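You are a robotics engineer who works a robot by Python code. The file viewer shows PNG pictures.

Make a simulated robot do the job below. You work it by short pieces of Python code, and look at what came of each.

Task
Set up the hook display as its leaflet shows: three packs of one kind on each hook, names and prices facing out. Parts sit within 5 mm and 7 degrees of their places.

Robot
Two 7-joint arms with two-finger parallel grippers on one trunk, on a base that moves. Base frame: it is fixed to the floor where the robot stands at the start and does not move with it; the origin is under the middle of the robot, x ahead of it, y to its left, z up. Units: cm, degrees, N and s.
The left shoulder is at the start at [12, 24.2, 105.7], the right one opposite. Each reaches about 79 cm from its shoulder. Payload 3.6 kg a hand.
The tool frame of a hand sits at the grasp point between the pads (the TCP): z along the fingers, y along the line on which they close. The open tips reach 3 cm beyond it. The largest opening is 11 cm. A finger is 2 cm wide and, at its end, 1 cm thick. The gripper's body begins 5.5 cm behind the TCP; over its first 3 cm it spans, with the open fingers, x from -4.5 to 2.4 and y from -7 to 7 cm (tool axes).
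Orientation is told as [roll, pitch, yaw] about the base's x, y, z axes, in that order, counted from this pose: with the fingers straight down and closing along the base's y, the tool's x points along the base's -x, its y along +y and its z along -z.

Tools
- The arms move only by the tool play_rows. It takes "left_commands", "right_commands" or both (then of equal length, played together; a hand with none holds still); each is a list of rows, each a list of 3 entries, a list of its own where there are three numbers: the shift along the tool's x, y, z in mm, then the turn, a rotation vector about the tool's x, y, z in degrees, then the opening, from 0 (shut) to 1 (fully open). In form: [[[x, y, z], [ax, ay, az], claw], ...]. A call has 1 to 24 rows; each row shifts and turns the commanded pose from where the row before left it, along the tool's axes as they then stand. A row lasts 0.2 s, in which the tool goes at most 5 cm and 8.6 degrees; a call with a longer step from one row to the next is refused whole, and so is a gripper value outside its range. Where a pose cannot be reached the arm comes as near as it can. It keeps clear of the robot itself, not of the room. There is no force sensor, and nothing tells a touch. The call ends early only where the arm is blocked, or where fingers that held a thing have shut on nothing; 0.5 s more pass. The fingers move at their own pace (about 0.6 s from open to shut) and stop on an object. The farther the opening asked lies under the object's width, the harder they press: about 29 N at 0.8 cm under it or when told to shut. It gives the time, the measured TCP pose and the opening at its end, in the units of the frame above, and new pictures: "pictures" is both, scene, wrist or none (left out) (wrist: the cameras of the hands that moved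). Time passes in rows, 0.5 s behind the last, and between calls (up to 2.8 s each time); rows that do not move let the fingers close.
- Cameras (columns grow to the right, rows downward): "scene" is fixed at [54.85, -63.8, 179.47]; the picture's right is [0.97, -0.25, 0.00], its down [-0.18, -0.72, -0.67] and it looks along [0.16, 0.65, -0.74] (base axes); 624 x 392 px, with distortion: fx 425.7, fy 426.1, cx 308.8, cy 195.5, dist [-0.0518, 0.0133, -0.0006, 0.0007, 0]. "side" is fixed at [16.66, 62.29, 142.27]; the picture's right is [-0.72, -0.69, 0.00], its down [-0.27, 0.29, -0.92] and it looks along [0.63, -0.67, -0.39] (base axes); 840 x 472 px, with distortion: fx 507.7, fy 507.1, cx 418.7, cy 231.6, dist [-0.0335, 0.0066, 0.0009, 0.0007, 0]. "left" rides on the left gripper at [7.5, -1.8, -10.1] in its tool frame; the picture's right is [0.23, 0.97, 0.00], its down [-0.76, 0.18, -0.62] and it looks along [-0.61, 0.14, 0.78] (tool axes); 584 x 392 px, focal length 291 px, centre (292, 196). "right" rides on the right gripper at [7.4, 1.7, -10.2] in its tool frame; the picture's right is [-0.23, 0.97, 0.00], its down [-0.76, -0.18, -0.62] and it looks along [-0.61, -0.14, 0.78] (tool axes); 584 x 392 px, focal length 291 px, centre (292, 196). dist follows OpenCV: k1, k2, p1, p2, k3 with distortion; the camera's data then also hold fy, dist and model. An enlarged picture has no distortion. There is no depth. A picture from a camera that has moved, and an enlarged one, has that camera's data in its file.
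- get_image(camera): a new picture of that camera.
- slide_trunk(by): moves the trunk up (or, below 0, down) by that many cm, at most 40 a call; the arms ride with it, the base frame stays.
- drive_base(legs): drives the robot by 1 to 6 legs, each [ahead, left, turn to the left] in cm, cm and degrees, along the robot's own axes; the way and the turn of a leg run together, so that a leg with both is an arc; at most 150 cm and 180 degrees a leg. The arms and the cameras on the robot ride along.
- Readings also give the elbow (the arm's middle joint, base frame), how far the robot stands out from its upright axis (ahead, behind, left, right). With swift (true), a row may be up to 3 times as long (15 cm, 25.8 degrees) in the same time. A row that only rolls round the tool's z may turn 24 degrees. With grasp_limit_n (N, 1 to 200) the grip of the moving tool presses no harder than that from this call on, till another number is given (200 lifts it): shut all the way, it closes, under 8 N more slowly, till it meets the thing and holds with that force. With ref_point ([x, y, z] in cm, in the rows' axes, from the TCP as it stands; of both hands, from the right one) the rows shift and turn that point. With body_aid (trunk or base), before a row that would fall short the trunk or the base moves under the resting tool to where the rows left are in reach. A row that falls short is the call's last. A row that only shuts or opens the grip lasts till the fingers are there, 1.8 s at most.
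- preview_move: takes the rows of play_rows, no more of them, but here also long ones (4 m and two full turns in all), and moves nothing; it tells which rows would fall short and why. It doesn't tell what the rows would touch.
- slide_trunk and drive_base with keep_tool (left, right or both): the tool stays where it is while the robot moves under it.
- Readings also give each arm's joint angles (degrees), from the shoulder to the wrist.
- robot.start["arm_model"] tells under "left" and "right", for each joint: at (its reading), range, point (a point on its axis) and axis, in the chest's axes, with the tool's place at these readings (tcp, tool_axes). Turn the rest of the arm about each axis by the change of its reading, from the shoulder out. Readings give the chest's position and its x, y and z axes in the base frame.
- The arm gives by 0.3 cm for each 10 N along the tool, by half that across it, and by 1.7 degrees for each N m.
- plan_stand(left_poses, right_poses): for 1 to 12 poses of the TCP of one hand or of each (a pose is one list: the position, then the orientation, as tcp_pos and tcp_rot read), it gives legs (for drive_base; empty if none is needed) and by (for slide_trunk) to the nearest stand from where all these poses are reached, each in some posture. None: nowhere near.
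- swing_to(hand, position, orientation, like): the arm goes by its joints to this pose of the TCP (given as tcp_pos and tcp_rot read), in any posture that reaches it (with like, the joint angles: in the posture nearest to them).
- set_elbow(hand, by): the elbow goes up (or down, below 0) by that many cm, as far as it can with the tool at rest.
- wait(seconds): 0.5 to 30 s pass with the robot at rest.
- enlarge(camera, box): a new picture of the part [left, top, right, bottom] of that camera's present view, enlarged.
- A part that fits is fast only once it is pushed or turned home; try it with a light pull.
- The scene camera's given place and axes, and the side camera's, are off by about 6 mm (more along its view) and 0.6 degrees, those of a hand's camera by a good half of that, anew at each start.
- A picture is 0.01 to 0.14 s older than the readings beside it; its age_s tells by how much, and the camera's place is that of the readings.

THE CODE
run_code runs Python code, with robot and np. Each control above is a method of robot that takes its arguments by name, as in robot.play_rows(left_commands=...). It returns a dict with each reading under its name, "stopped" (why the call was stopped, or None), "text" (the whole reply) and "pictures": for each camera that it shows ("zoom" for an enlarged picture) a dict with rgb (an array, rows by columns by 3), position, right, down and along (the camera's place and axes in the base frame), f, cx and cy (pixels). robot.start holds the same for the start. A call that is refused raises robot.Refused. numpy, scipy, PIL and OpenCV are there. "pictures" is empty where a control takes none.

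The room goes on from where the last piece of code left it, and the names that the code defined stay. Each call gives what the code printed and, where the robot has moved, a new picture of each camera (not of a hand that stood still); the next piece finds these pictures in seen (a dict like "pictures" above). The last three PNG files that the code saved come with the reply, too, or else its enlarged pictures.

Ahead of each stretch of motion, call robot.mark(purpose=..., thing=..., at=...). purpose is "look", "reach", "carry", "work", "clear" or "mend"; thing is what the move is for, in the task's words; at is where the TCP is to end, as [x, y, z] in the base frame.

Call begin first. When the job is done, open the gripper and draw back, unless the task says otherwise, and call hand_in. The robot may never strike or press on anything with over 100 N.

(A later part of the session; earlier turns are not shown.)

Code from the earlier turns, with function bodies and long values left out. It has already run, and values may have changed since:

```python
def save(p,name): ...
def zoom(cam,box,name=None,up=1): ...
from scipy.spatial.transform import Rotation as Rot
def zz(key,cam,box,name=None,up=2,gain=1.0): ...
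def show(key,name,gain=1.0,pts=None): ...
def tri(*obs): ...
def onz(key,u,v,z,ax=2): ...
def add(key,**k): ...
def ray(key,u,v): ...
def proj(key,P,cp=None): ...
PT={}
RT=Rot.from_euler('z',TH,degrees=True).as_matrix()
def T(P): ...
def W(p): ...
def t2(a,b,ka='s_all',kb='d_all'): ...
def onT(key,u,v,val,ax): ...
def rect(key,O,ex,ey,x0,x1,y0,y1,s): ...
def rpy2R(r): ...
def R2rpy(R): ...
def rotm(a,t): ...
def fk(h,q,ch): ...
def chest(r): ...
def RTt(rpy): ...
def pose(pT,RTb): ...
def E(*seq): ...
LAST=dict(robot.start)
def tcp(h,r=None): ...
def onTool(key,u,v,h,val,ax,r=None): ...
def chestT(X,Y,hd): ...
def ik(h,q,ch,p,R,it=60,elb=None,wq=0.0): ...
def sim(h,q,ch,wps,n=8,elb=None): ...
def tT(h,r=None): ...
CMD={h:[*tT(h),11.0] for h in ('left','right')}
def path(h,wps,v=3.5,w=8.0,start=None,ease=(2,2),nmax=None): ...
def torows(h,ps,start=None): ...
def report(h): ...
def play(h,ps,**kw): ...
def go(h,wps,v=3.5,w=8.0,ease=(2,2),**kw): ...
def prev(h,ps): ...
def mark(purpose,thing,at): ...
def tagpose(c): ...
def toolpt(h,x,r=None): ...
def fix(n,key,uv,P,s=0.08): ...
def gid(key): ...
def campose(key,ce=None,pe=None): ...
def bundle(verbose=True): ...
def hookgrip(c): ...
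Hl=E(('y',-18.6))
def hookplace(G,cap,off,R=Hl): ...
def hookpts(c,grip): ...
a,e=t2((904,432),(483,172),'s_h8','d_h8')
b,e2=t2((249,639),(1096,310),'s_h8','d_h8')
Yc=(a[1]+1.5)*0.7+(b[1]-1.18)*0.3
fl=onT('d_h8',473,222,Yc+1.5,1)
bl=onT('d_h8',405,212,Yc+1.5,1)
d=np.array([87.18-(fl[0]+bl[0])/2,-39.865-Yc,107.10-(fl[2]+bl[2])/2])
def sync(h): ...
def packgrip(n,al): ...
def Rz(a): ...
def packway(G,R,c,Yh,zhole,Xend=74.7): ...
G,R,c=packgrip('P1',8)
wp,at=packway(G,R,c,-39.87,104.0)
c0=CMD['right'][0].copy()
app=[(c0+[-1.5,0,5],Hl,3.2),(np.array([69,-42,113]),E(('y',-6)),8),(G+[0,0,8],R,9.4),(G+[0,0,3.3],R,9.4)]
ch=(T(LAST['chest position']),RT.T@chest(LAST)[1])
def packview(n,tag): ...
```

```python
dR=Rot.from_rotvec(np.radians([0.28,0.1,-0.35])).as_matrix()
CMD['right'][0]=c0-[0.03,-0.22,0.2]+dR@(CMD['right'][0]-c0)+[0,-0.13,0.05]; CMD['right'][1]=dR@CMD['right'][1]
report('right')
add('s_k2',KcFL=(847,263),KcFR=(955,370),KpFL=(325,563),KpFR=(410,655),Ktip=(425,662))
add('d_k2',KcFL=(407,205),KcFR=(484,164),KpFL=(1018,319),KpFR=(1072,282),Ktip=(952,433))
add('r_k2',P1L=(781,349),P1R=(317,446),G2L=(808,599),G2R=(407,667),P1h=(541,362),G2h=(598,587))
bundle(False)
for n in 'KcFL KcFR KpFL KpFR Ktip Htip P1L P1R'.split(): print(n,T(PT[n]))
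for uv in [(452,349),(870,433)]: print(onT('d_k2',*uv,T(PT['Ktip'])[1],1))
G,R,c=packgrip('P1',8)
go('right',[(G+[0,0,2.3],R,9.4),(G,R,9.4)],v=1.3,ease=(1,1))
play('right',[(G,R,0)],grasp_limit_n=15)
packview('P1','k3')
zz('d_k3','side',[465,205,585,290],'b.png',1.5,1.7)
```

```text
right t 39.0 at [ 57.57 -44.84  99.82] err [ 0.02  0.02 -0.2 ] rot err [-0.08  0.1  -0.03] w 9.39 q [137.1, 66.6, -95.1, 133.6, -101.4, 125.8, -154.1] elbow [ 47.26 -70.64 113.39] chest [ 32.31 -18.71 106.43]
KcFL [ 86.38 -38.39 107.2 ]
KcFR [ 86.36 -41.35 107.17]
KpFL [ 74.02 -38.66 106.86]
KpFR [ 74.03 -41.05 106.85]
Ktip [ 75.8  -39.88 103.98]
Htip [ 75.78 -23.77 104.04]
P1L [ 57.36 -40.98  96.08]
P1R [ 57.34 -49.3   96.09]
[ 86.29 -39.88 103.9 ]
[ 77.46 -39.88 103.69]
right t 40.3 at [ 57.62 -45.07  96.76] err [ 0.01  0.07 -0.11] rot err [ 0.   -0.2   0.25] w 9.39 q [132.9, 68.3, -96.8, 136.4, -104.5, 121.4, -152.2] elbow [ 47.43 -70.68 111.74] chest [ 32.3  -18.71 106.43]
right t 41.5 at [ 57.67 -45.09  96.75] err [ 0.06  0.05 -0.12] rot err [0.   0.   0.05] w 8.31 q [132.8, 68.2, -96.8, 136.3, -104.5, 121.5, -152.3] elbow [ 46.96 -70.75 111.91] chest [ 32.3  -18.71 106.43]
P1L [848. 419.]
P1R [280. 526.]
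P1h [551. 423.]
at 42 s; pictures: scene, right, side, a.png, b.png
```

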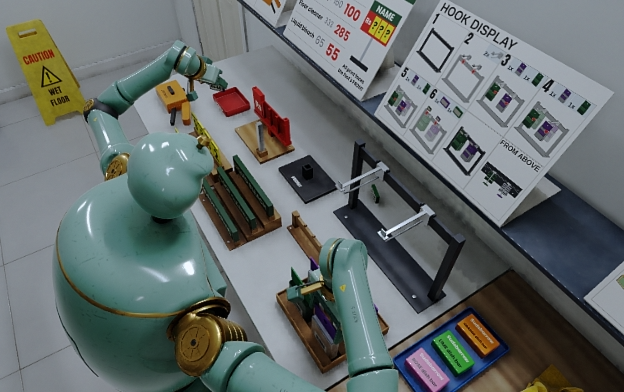

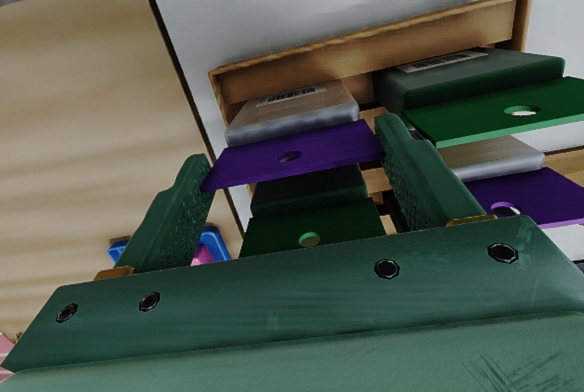

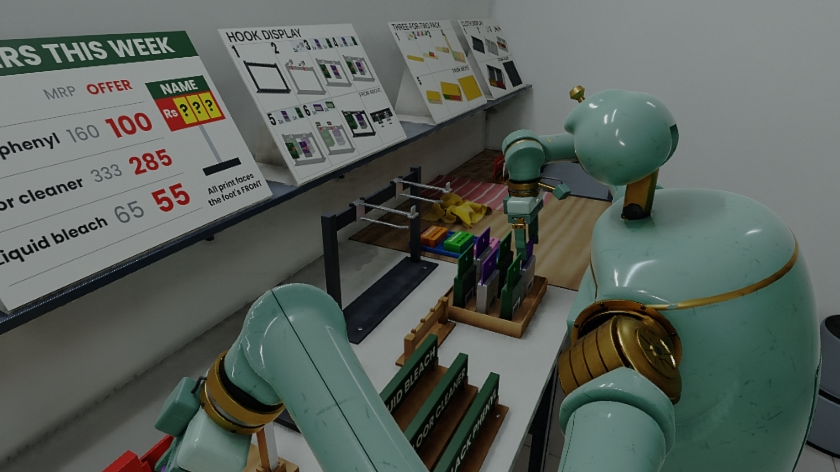

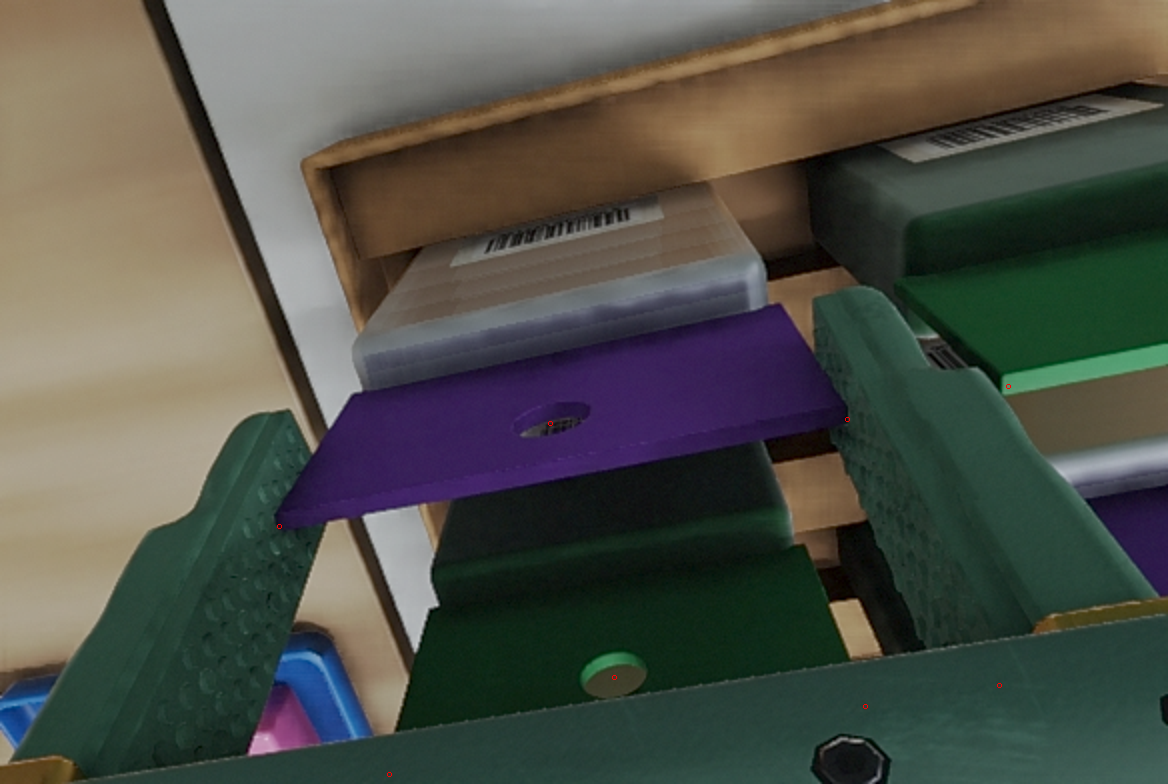

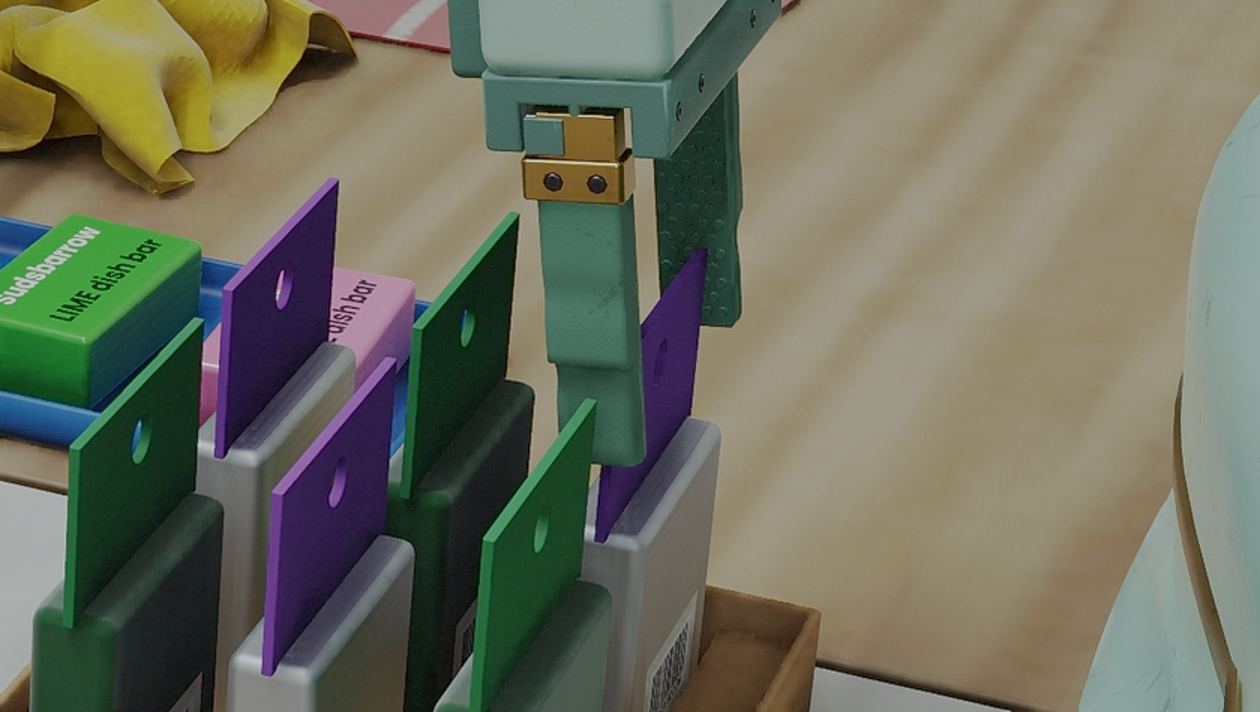

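```python
INTRAY={'G1','G2','G3','P1','P2','P3'}
HUNG={'H':[],'K':[]}
def boxpts(lo,hi,n=7):
    g=np.stack(np.meshgrid(*[np.linspace(a,b,max(2,int((b-a)/0.6)+1)) for a,b in zip(lo,hi)],indexing='ij'),-1)
    m=np.ones(g.shape[:3],bool); m[1:-1,1:-1,1:-1]=False; return g[m]
def handpts(w,h='right'):
    s=1 if h=='right' else -1; a=w/2
    cam=boxpts([6,0,-14],[9.3,3.8,-10.2])*[1,s,1]
    return np.vstack([boxpts([-1,a,0.6],[1,a+1,3]),boxpts([-1,-a-1,0.6],[1,-a,3]),boxpts([-1.2,a,-5.5],[1.2,a+1.6,0.3]),boxpts([-1.2,-a-1.6,-5.5],[1.2,-a,0.3]),boxpts([-2.4,-5.5,-10],[2.4,5.5,-5.5]),boxpts([-4.5,-1.8,-9.5],[-2.4,1.8,-6]),cam,boxpts([-3.6,-3.6,-23],[3.6,3.6,-10])])
PACK=np.vstack([boxpts([-.15,-4.2,-3.2],[.15,4.2,1.6]),boxpts([-1.2,-4,-12.2],[1.2,4,-3.1])])
def obstacles():
    o={}
    for n in INTRAY:
        c=T((PT[n+'L']+PT[n+'R'])/2); o[n+'card']=(c+[-.15,-4.2,-5],c+[.15,4.2,0]); o[n+'body']=(c+[-1.2,-4,-14],c+[1.2,4,-4.7])
    for k,Y in (('H',-23.78),('K',-39.87)):
        o[k+'plate']=([74,Y-1.2,106.45],[75.2,Y+1.2,106.9]); o[k+'tab']=([74.4,Y-.7,106.9],[74.8,Y+.7,108.5]); o[k+'bar']=([75,Y-.4,106.45],[86.4,Y+.4,107.2]); o[k+'back']=([86.35,Y-1.5,103.3],[87.9,Y+1.5,107.2])
        for i,X in enumerate(HUNG[k]): o[k+'pk%d'%i]=([X-1.2,Y-4,91.2],[X+1.2,Y+4,100.4]); o[k+'cd%d'%i]=([X-.15,Y-4.2,100],[X+.15,Y+4.2,105.1])
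    o['rail']=([86.8,-50,103.7],[87.6,-14,107.6]); o['postL']=([86.15,-15.35,82],[88.15,-13.3,107.9]); o['postR']=([86.15,-50.35,82],[88.15,-48.3,107.9])
    o['shelf']=([91.2,-120,110.8],[111,90,113.5]); o['tray']=([53.2,-50.6,82],[72,-29.2,82.2]); o['rack']=([66,-28,82],[71,-11,89.1]); o['names']=([51,-9.5,82],[64,16,92.7]); o['table']=([45.5,-150,79],[111,82,81.9])
    o['foot']=([75.5,-6,82],[88,11.2,83.2]); o['socket']=([80,0.8,82],[83,3.9,88.1]); o['red']=([80,14.5,82],[85,40,101]); o['pole']=([73,18,82],[75.5,20.5,96.4]); o['wall']=([111,-150,0],[120,100,200])
    for z in range(114,140,2): o['leaf%d'%z]=([92+(z-113.4)*.577,-54,z],[111,35,z+2])
    return o
def clear(ps,held=None,w=None,h='right',top=5):
    res={}; O=obstacles()
    for i,(p,R,g) in enumerate(ps):
        sets={'hand':handpts(w or g,h)@R.T+p}
        if held is not None: sets['held']=held@R.T+p
        for s,X in sets.items():
            for n,(lo,hi) in O.items():
                d=np.linalg.norm(np.maximum(0,np.maximum(np.array(lo)-X,X-np.array(hi))),axis=1).min()
                if d<res.get((s,n),(99,))[0]: res[(s,n)]=(round(float(d),2),i)
    out=sorted(res.items(),key=lambda a:a[1][0])[:top]; print(len(ps),out); return out[0][1][0]
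def heldpack(G,R,c): return (PACK+c-[0,0,1.6]-G)@R
def packway(G,R,c,Yh,zhole,Xend=74.9):
    hole=c-[0,0,1.6]; rel=G-hole
    def at(p,a=-180): return (np.array(p,float)+Rz(a)@rel,Rz(a)@R,0)
    top=hole[2]+15.0; A=np.array([hole[0],hole[1],top]); B=np.array([70.8,Yh,top-0.3])
    M=(A+B)/2; M[2]=top+0.5; M[0]=min(M[0],67.8)
    return [at(A,0),at(M,-90),at(B,-174),at([71.5,Yh,zhole]),at([Xend,Yh,zhole])],at
INTRAY.discard('P1')
tip=T(PT['Ktip'])
wp,at=packway(G,R,c,tip[1],tip[2]-0.03)
ps=path('right',wp,v=3.2,w=8.4)
m=clear(ps[1:],heldpack(G,R,c),8.3,top=8)
clear(path('right',[at([84.52,tip[1],103.6])],start=ps[-1]),heldpack(G,R,c),8.3,top=8)
if m>0.6:
    mark('carry','first purple pack',at([84.52,tip[1],103.5])[0])
    play('right',ps)
    def threadview(tag,k):
        p,Rr=CMD['right'][:2]; hole=W(p+Rr@R.T@(c-[0,0,1.6]-G)); pts=[hole,PT[k+'tip']]
        zz('r_'+tag,'right',[180,70,400,220],None,2); show('r_'+tag,'a.png',1.6,pts)
        u,v=(proj('d_all',PT[k+'tip'])/1.5).round(); zz('d_'+tag,'side',[int(u-60),int(v-35),int(u+60),int(v+50)],None,1.5); show('d_'+tag,'b.png',1.8,pts)
        u,v=(proj('s_all',PT[k+'tip'])/2).round(); zz('s_'+tag,'scene',[int(u-52),int(v-35),int(u+52),int(v+50)],None,2); show('s_'+tag,'c.png',1.6,pts)
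        for cc in 'rds': print(cc,'hole',proj(cc+'_'+tag,hole).round(),'tip',proj(cc+'_'+tag,PT[k+'tip']).round())
    threadview('t1','K')
```

```text
30 [(('held', 'Kplate'), (0.9, 28)), (('held', 'Kbar'), (0.9, 29)), (('held', 'G3card'), (1.11, 24)), (('held', 'Ktab'), (1.35, 29)), (('hand', 'G1card'), (1.36, 0)), (('held', 'P3card'), (1.4, 22)), (('held', 'G2card'), (1.55, 8)), (('held', 'G3body'), (1.69, 27))]
5 [(('held', 'Kbar'), (0.94, 0)), (('held', 'Kplate'), (1.13, 0)), (('hand', 'rail'), (1.22, 4)), (('hand', 'leaf114'), (1.41, 4)), (('hand', 'leaf116'), (1.45, 4)), (('held', 'Kback'), (1.68, 4)), (('held', 'Ktab'), (1.72, 0)), (('held', 'rail'), (2.13, 4))]
right t 48.7 at [ 74.69 -39.97 106.36] err [ 0.05 -0.09  0.03] rot err [-0.1  -0.3   0.13] w 8.31 q [126.6, 44.0, -81.2, 101.8, -126.4, 132.9, 11.2] elbow [ 57.19 -62.52 114.91] chest [ 32.3  -18.69 106.42]
r hole [587. 474.] tip [564. 385.]
d hole [663. 279.] tip [631. 272.]
s hole [615. 368.] tip [645. 351.]
at 49 s; pictures: scene, right, side, a.png, b.png, c.png
```

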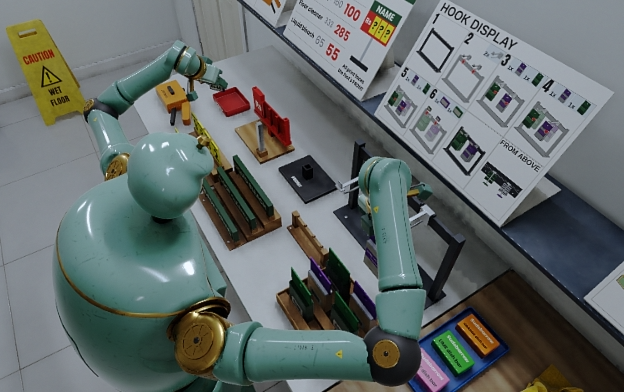

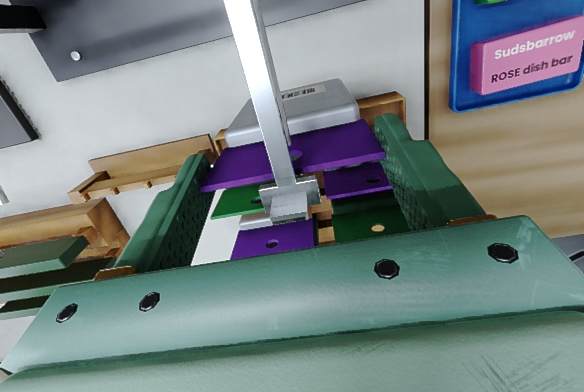

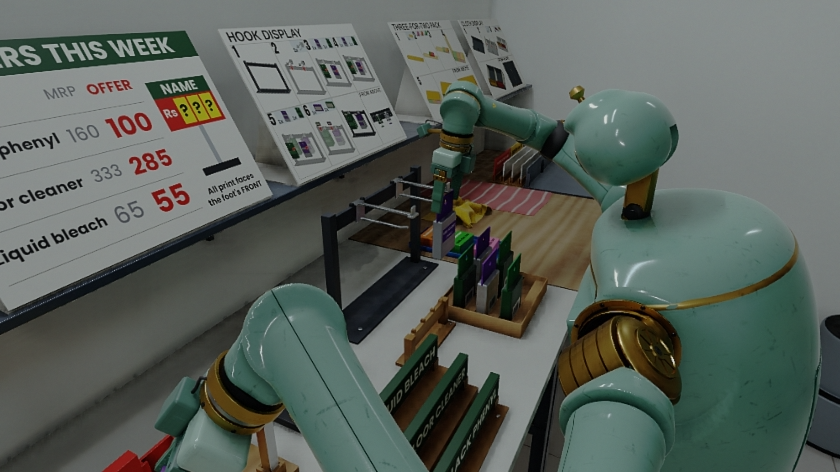

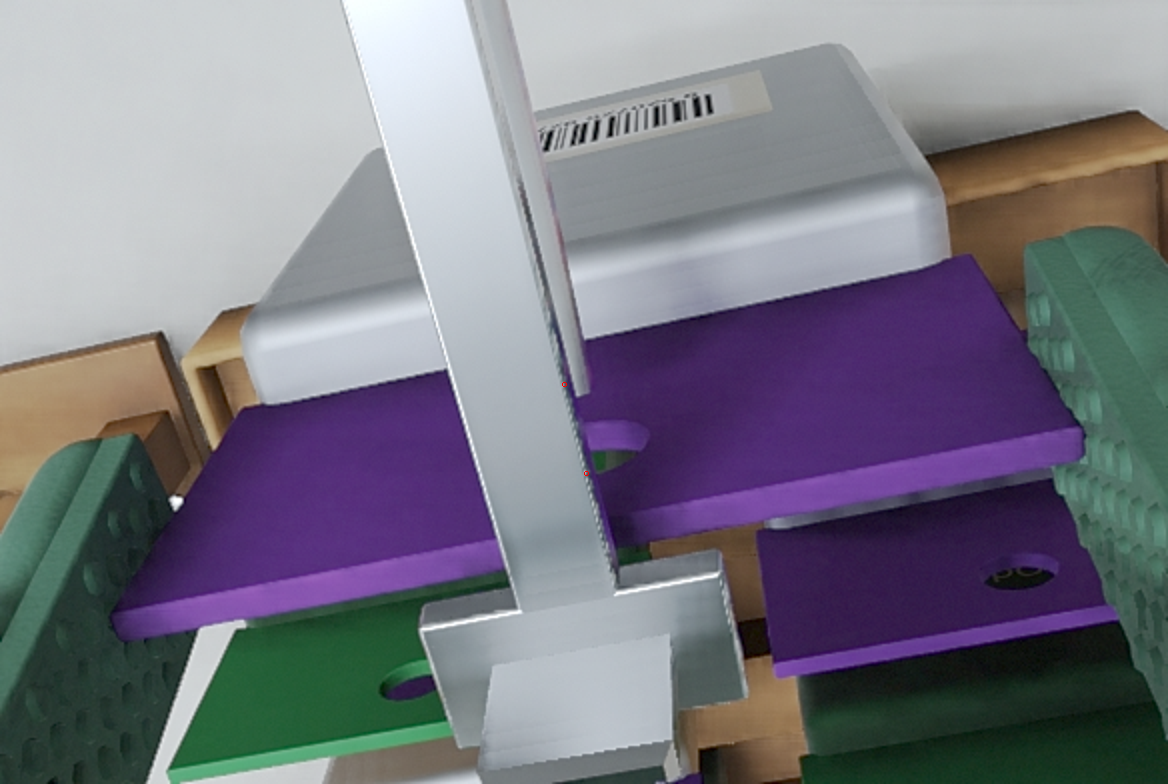

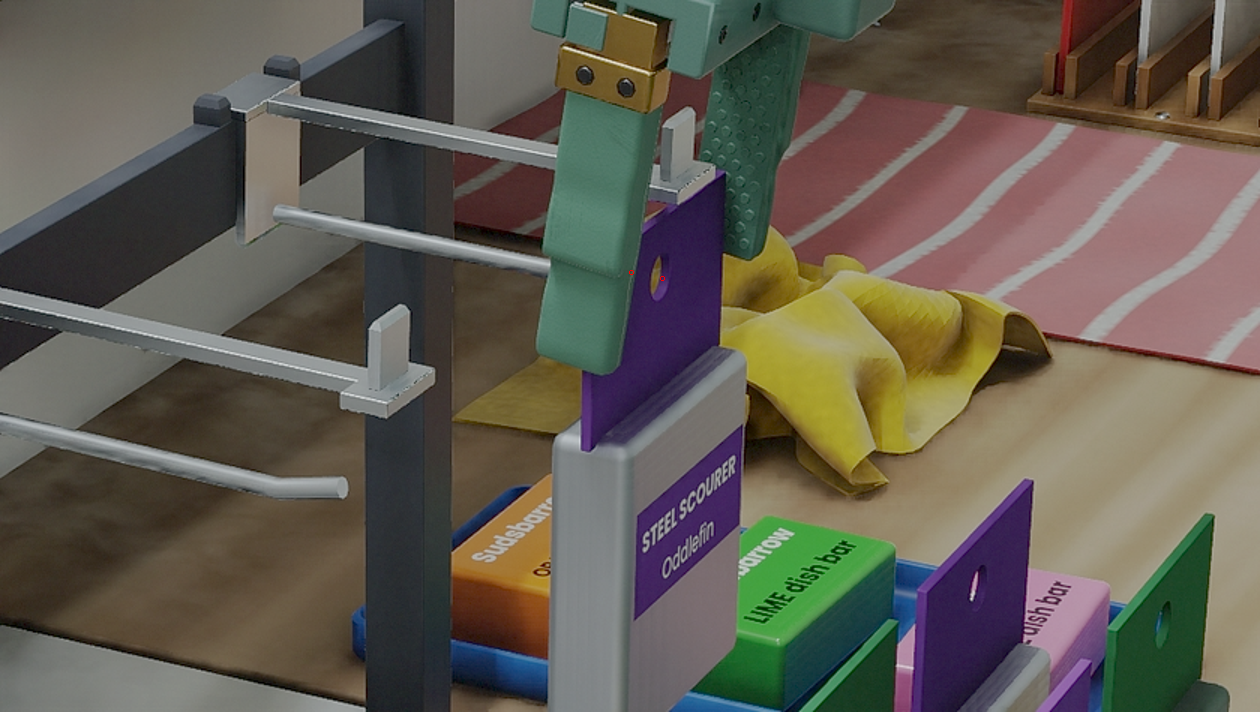

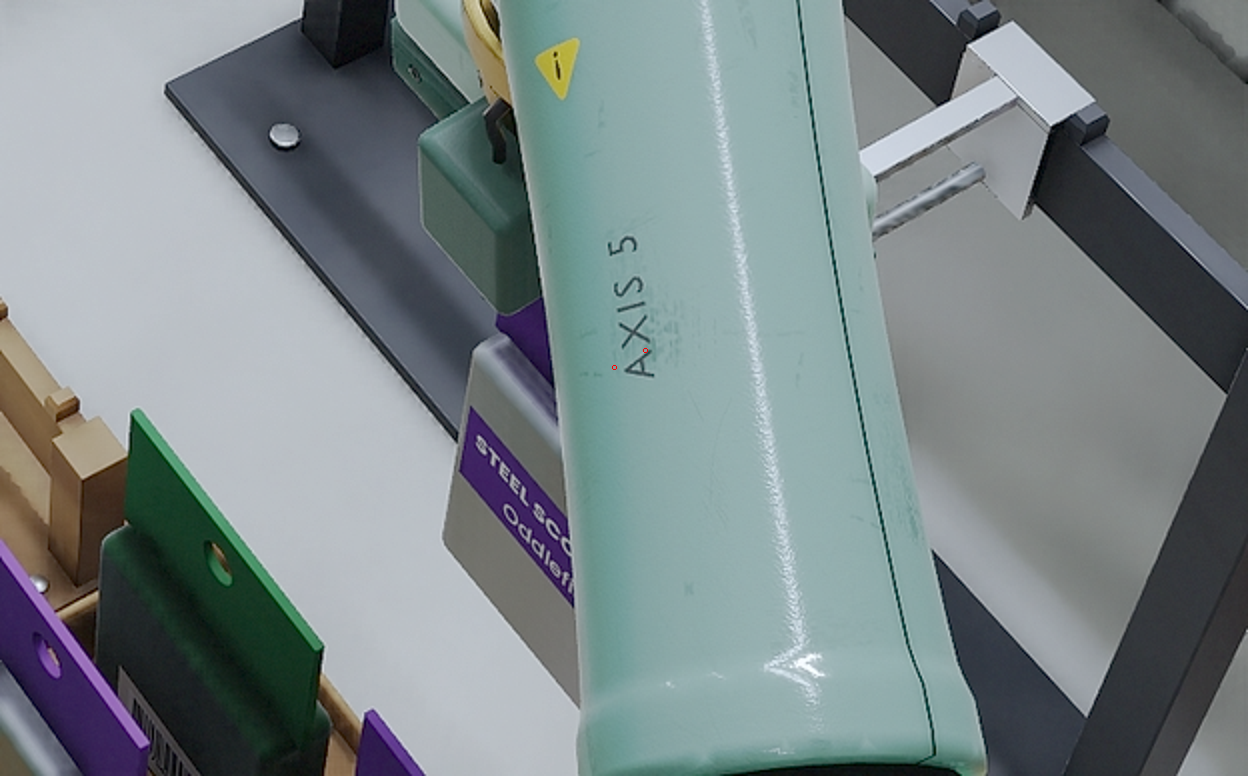

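```python
a,e=t2((1080,445),(720,170),'r_t1','d_t1'); print(a,e)
hf=onT('d_t1',660,277,a[1]+4.17,1); print(hf, onT('r_t1',585,447,a[0]+0.15,0), onT('r_t1',115,624,a[2],2))
dh=np.array([hf[0]+0.15,hf[1],hf[2]])-[74.9,tip[1],tip[2]-0.03]; print(dh)
assert np.abs(dh).max()<0.35
XR=87.16; XS=[XR-2.63,XR-5.46,XR-8.27]
def rodz(X,k): return T(PT[k+'tip'])[2]-0.29+(X-77.46)*0.024
def slideway(at,k,X,dh):
    t=T(PT[k+'tip']); Yr=T((PT[k+'cFL']+PT[k+'cFR'])/2)[1]; Y=lambda x:t[1]+(Yr-t[1])*(x-75.8)/10.6
    w=[[75.7,t[1],t[2]-0.02],[77.5,Y(77.5),rodz(77.5,k)]]
    if X>80: w.append([X-0.8,Y(X),rodz(X,k)-0.08])
    w.append([X,Y(X),rodz(X,k)-0.34])
    return [at(np.array(p)-dh) for p in w]
go('right',slideway(at,'K',XS[0],dh),v=1.3,ease=(2,2))
zz('r_t2','right',[110,20,490,275],'a.png',2,1.5)
zz('d_t2','side',[350,100,470,260],'b.png',1.5,1.7)
zz('s_t2','scene',[370,185,474,270],'c.png',2,1.6)
```

```text
[ 75.07 -43.99 105.66] [0.04, 0.04]
[ 74.95 -39.82 104.01] [ 75.22 -39.95 104.09] [ 75.08 -35.78 105.66]
[0.2  0.06 0.06]
right t 51.0 at [ 84.   -39.98 105.82] err [-0.06 -0.05 -0.02] rot err [-0.1  -0.2   0.13] w 8.31 q [126.0, 33.3, -86.8, 76.2, -128.0, 127.2, -1.2] elbow [ 60.36 -57.39 115.59] chest [ 32.32 -18.69 106.42]
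at 51 s; pictures: scene, right, side, a.png, b.png, c.png
```

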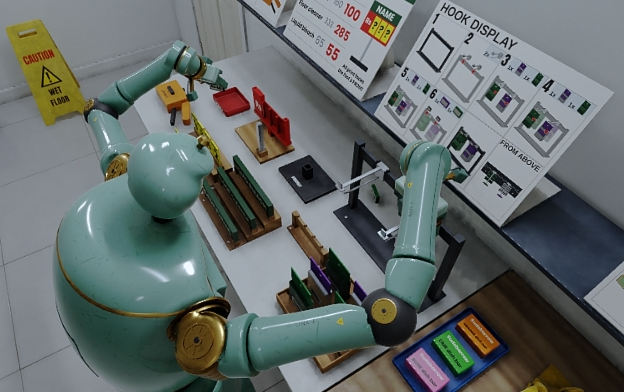

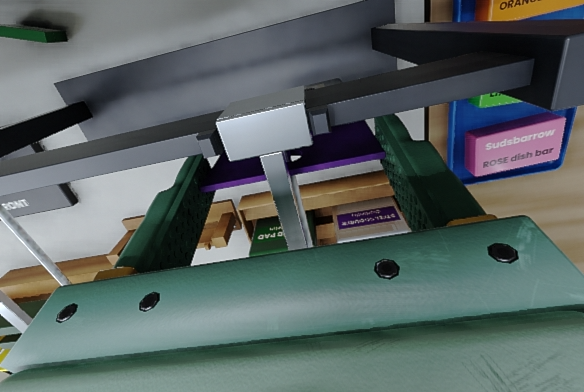

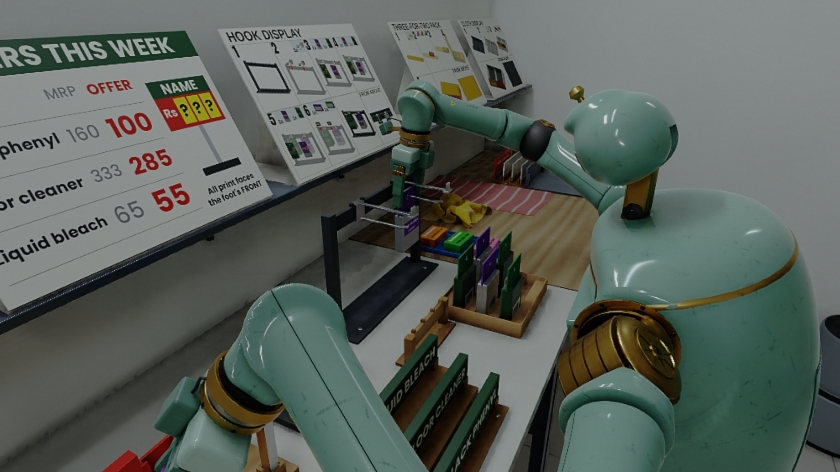

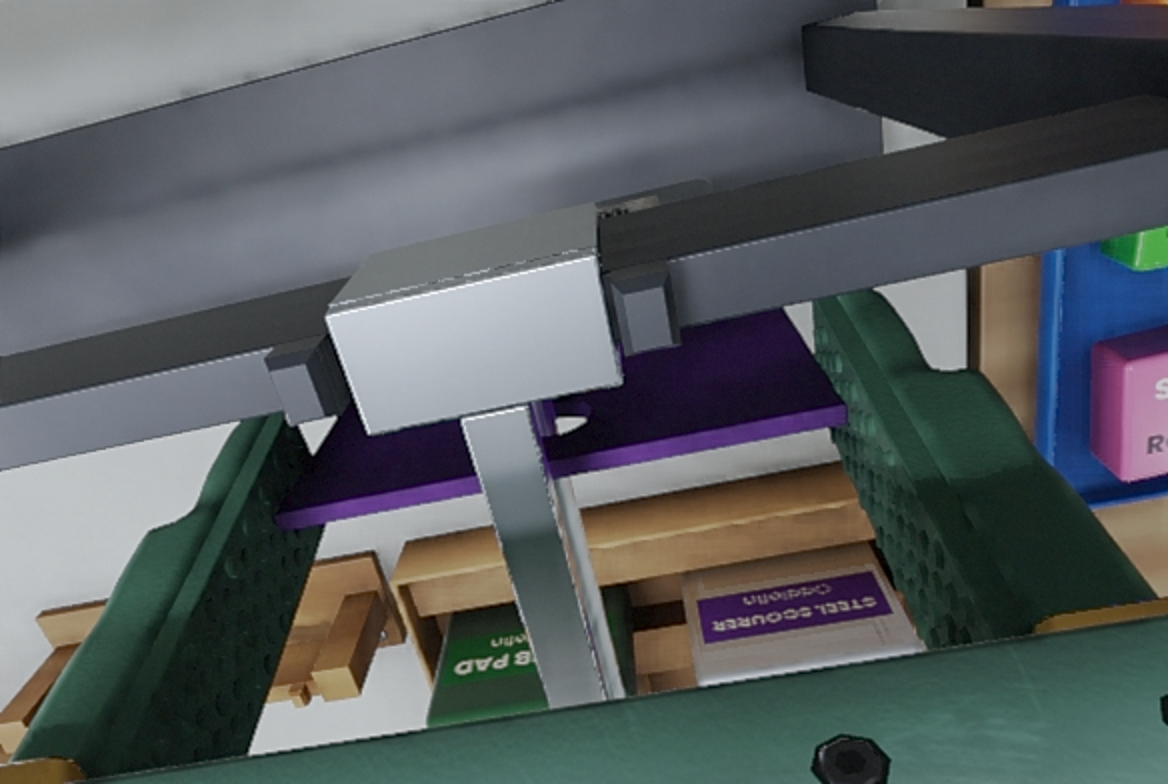

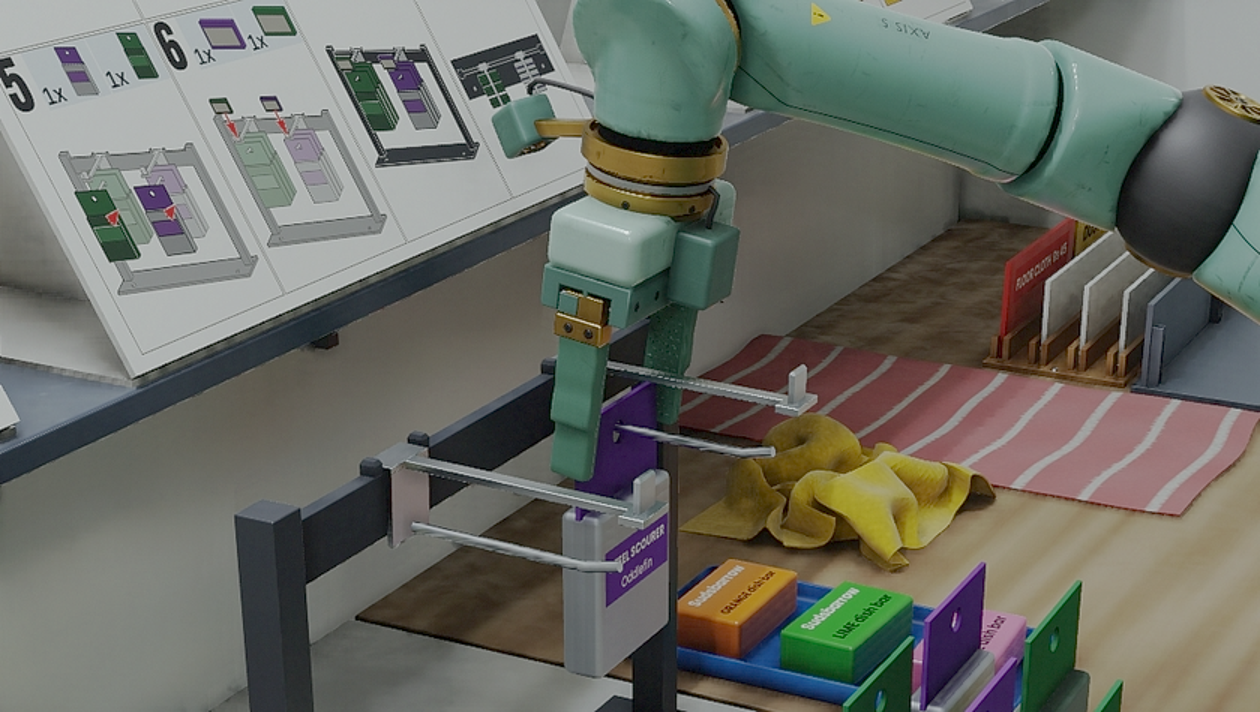

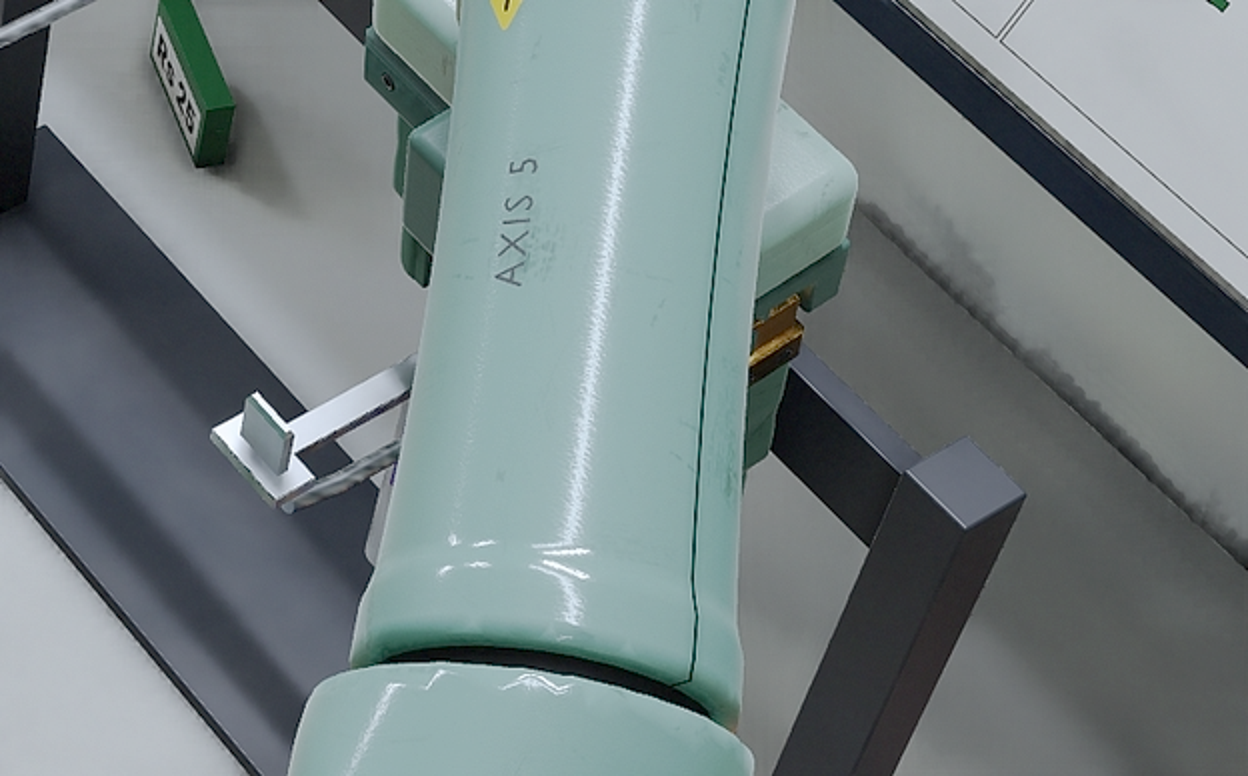

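```python
print(onT('d_t2',617,432,-39.87,1))
def play(h,ps,split=None,**kw):
    rows=torows(h,ps); n=int(np.ceil(len(rows)/24)); ok=True
    for idx in (np.split(np.arange(len(rows)),split) if split else np.array_split(np.arange(len(rows)),n)):
        r=robot.play_rows(**{h+'_commands':[rows[i] for i in idx]},**kw); LAST.update(r); CMD[h]=list(ps[idx[-1]])
        if r['stopped']: print('STOPPED',r['text']); ok=False; break
    report(h)
    if not ok: CMD[h][:2]=tT(h); raise RuntimeError('stopped')
    return r
def backway(G,R):
    p0,R0_=CMD['right'][:2]; Y=p0[1]
    A=np.array([p0[0]-2.5,Y,112.3]); B=G+[0,0,6.0]; M=(A+B)/2; M[2]=111.8 if M[0]>67 else 110
    st=(p0,R0_,9.5)
    a=path('right',[(A,R0_,9.5),(M,Rz(-90)@R,9.5),(B,R,9.4),(G+[0,0,3.0],R,9.4)],v=3.2,w=8.4,start=st,ease=(1,2))
    return a,A
def release_and_next(k,X,name,n,al,nname):
    global G,R,c
    HUNG[k].append(X)
    G,R,c=packgrip(n,al)
    ps,A=backway(G,R)
    m=clear(ps[3:]); clear([(G,R,9.4)])
    assert m>0.4
    mark('clear',name,A)
    play('right',[(*CMD['right'][:2],9.5)])
    mark('reach',nname,G)
    play('right',ps)
    packview(n,'k'+n)
    zz('d_v'+n,'side',[335,165,465,275],'b.png',1.5,1.7)
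    zz('s_v'+n,'scene',[325,150,465,275],'c.png',2,1.6)
release_and_next('K',XS[0],'first purple pack','G1',8,'first green pack')
```

```text
[ 84.47 -39.87 103.6 ]
24 [(('hand', 'Ktab'), (0.64, 9)), (('hand', 'G1card'), (0.91, 23)), (('hand', 'Kbar'), (1.64, 8)), (('hand', 'Kplate'), (1.86, 9)), (('hand', 'G2card'), (4.29, 23))]
1 [(('hand', 'G1card'), (0.5, 0)), (('hand', 'G1body'), (2.47, 0)), (('hand', 'G2card'), (3.64, 0)), (('hand', 'P2card'), (3.69, 0)), (('hand', 'G2body'), (4.01, 0))]
right t 51.7 at [ 83.99 -39.98 105.8 ] err [-0.07 -0.04 -0.04] rot err [-0.1  -0.2   0.13] w 9.52 q [126.0, 33.3, -86.8, 76.3, -128.0, 127.2, -1.2] elbow [ 60.36 -57.39 115.59] chest [ 32.31 -18.69 106.42]
right t 57.9 at [ 57.7  -34.79  99.84] err [ 0.1  -0.05 -0.03] rot err [-0.1  -0.1  -0.04] w 9.52 q [127.2, 45.8, -84.5, 131.4, -96.9, 117.8, -131.2] elbow [ 56.19 -63.24 114.73] chest [ 32.31 -18.7  106.42]
G1L [802. 350.]
G1R [330. 446.]
G1h [557. 361.]
at 58 s; pictures: scene, right, side, a.png, b.png, c.png
```

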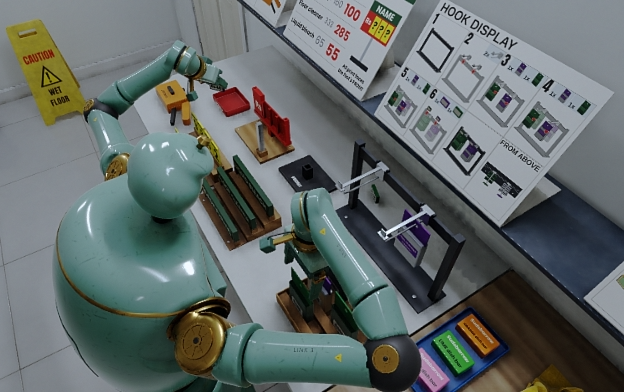

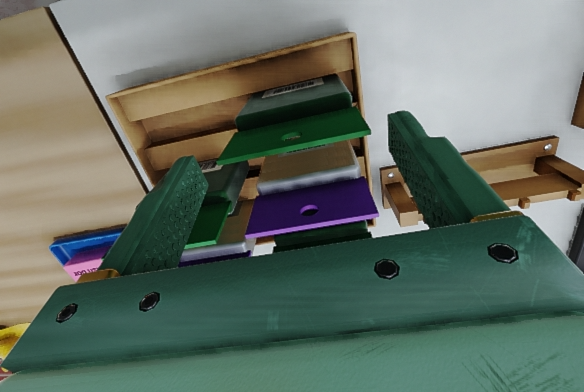

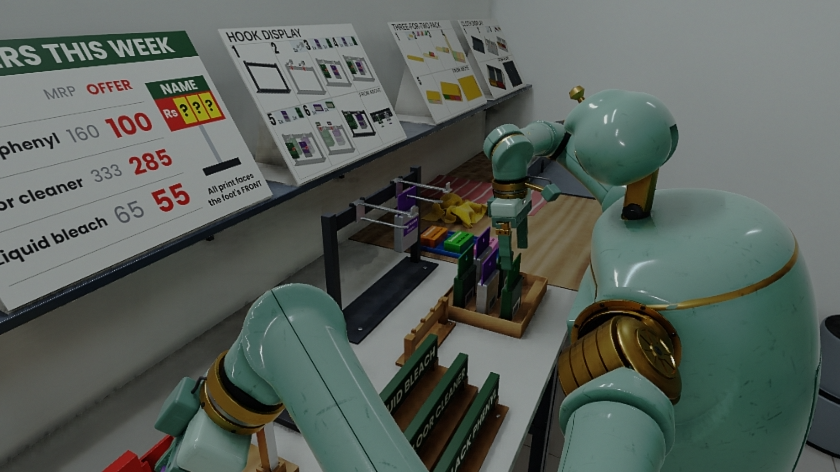

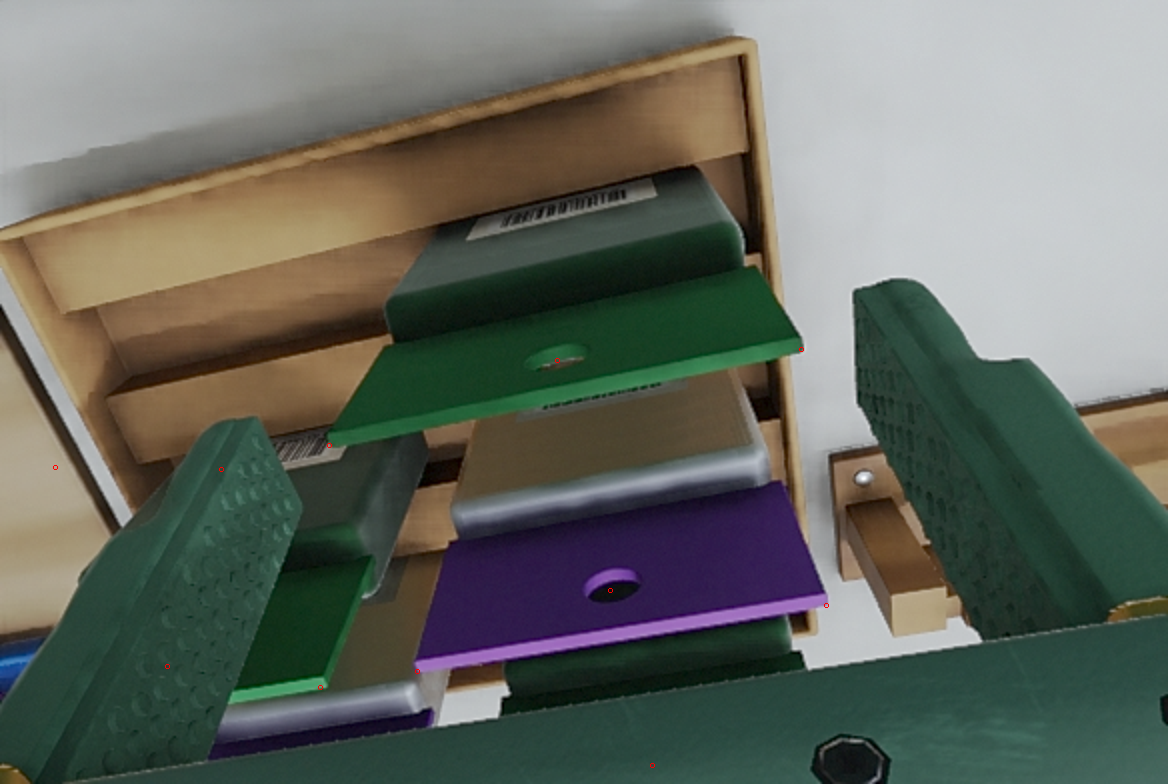

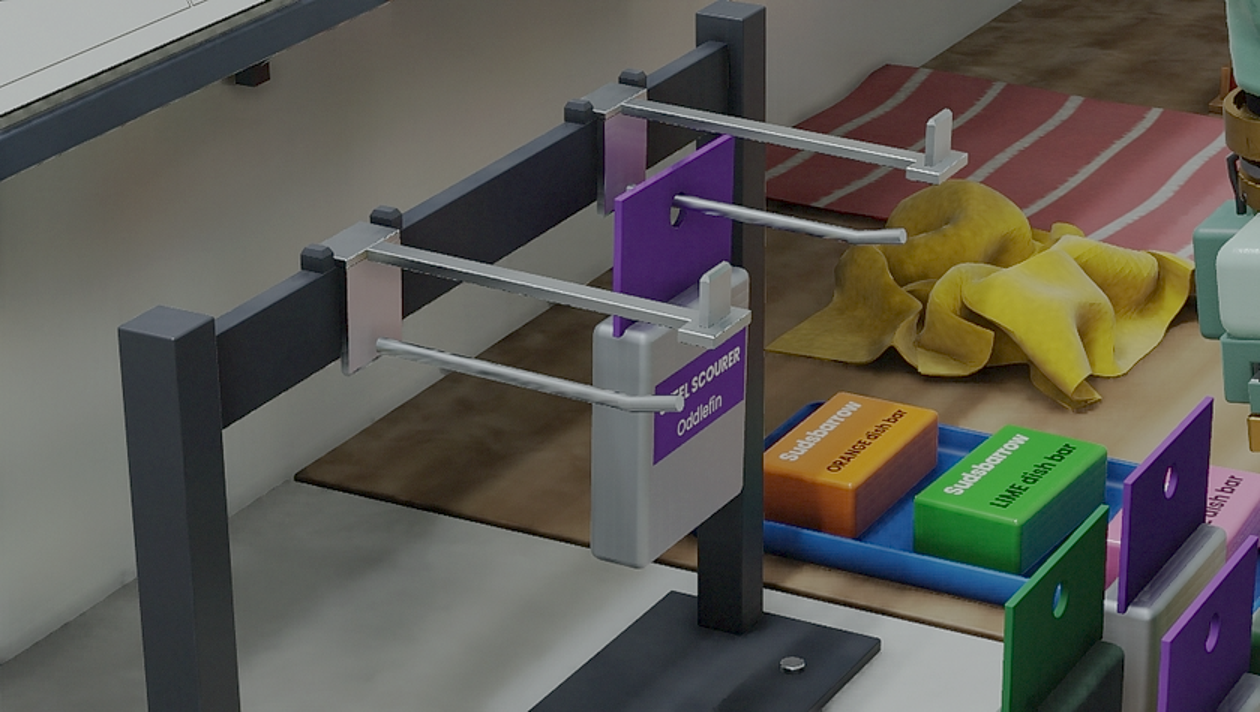

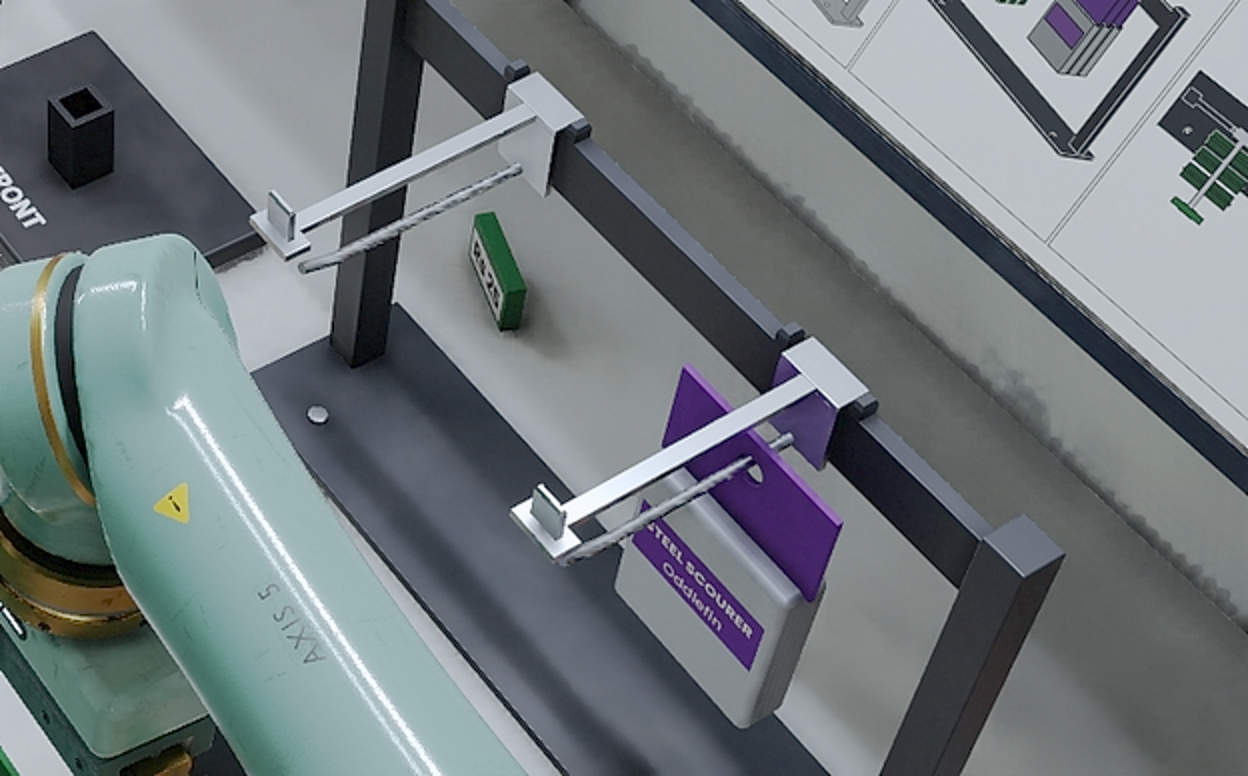

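```python
print(t2((687,365),(618,196),'s_vG1','d_vG1'),t2((841,523),(730,135),'s_vG1','d_vG1'))
def pick_and_carry(n,k,X,name):
    global at,tip
    go('right',[(G,R,9.4)],v=1.5,ease=(1,1))
    play('right',[(G,R,0)],grasp_limit_n=15)
    assert 8.0<LAST['right_width']<8.6
    INTRAY.discard(n)
    tip=T(PT[k+'tip'])
    wp,at=packway(G,R,c,tip[1],tip[2]-0.03)
    ps=path('right',wp,v=3.2,w=8.4)
    m=clear(ps[1:],heldpack(G,R,c),8.3)
    clear(path('right',[at([X,tip[1],103.6])],start=ps[-1]),heldpack(G,R,c),8.3)
    assert m>0.55
    mark('carry',name,at([X,tip[1],103.5])[0])
    play('right',ps)
    threadview('t'+n,k)
pick_and_carry('G1','H',XS[0],'first green pack')
```

```text
(array([ 84.51, -35.9 , 105.23]), [0.03, 0.03]) (array([ 84.56, -44.16, 104.96]), [0.03, 0.03])
right t 58.9 at [ 57.64 -34.61  96.8 ] err [ 0.04  0.13 -0.07] rot err [-0.1  -0.1  -0.04] w 9.52 q [123.4, 46.4, -86.4, 134.0, -99.9, 114.3, -128.4] elbow [ 56.87 -63.51 113.27] chest [ 32.3  -18.71 106.42]
right t 60.1 at [ 57.69 -34.59  96.85] err [ 0.09  0.15 -0.02] rot err [-0.1   0.   -0.04] w 8.32 q [123.5, 46.3, -86.4, 133.9, -99.9, 114.4, -128.5] elbow [ 57.02 -63.4  113.13] chest [ 32.31 -18.7  106.42]
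30 [(('held', 'Hplate'), (0.84, 29)), (('held', 'Hbar'), (0.84, 29)), (('held', 'Htab'), (1.29, 29)), (('held', 'P2card'), (1.56, 8)), (('held', 'G3card'), (1.71, 15))]
5 [(('held', 'Hbar'), (0.88, 0)), (('held', 'Hplate'), (1.08, 0)), (('hand', 'rail'), (1.21, 4)), (('hand', 'leaf114'), (1.41, 4)), (('hand', 'leaf116'), (1.44, 4))]
right t 67.2 at [ 74.72 -23.79 106.27] err [ 0.09 -0.02 -0.12] rot err [ 0.1  -0.1  -0.04] w 8.32 q [129.7, 18.9, -85.4, 90.3, -117.9, 123.4, 30.6] elbow [ 62.46 -49.92 118.28] chest [ 32.31 -18.69 106.42]
r hole [591. 469.] tip [569. 382.]
d hole [653. 286.] tip [619. 277.]
s hole [599. 353.] tip [627. 339.]
at 67 s; pictures: scene, right, side, a.png, b.png, c.png
```

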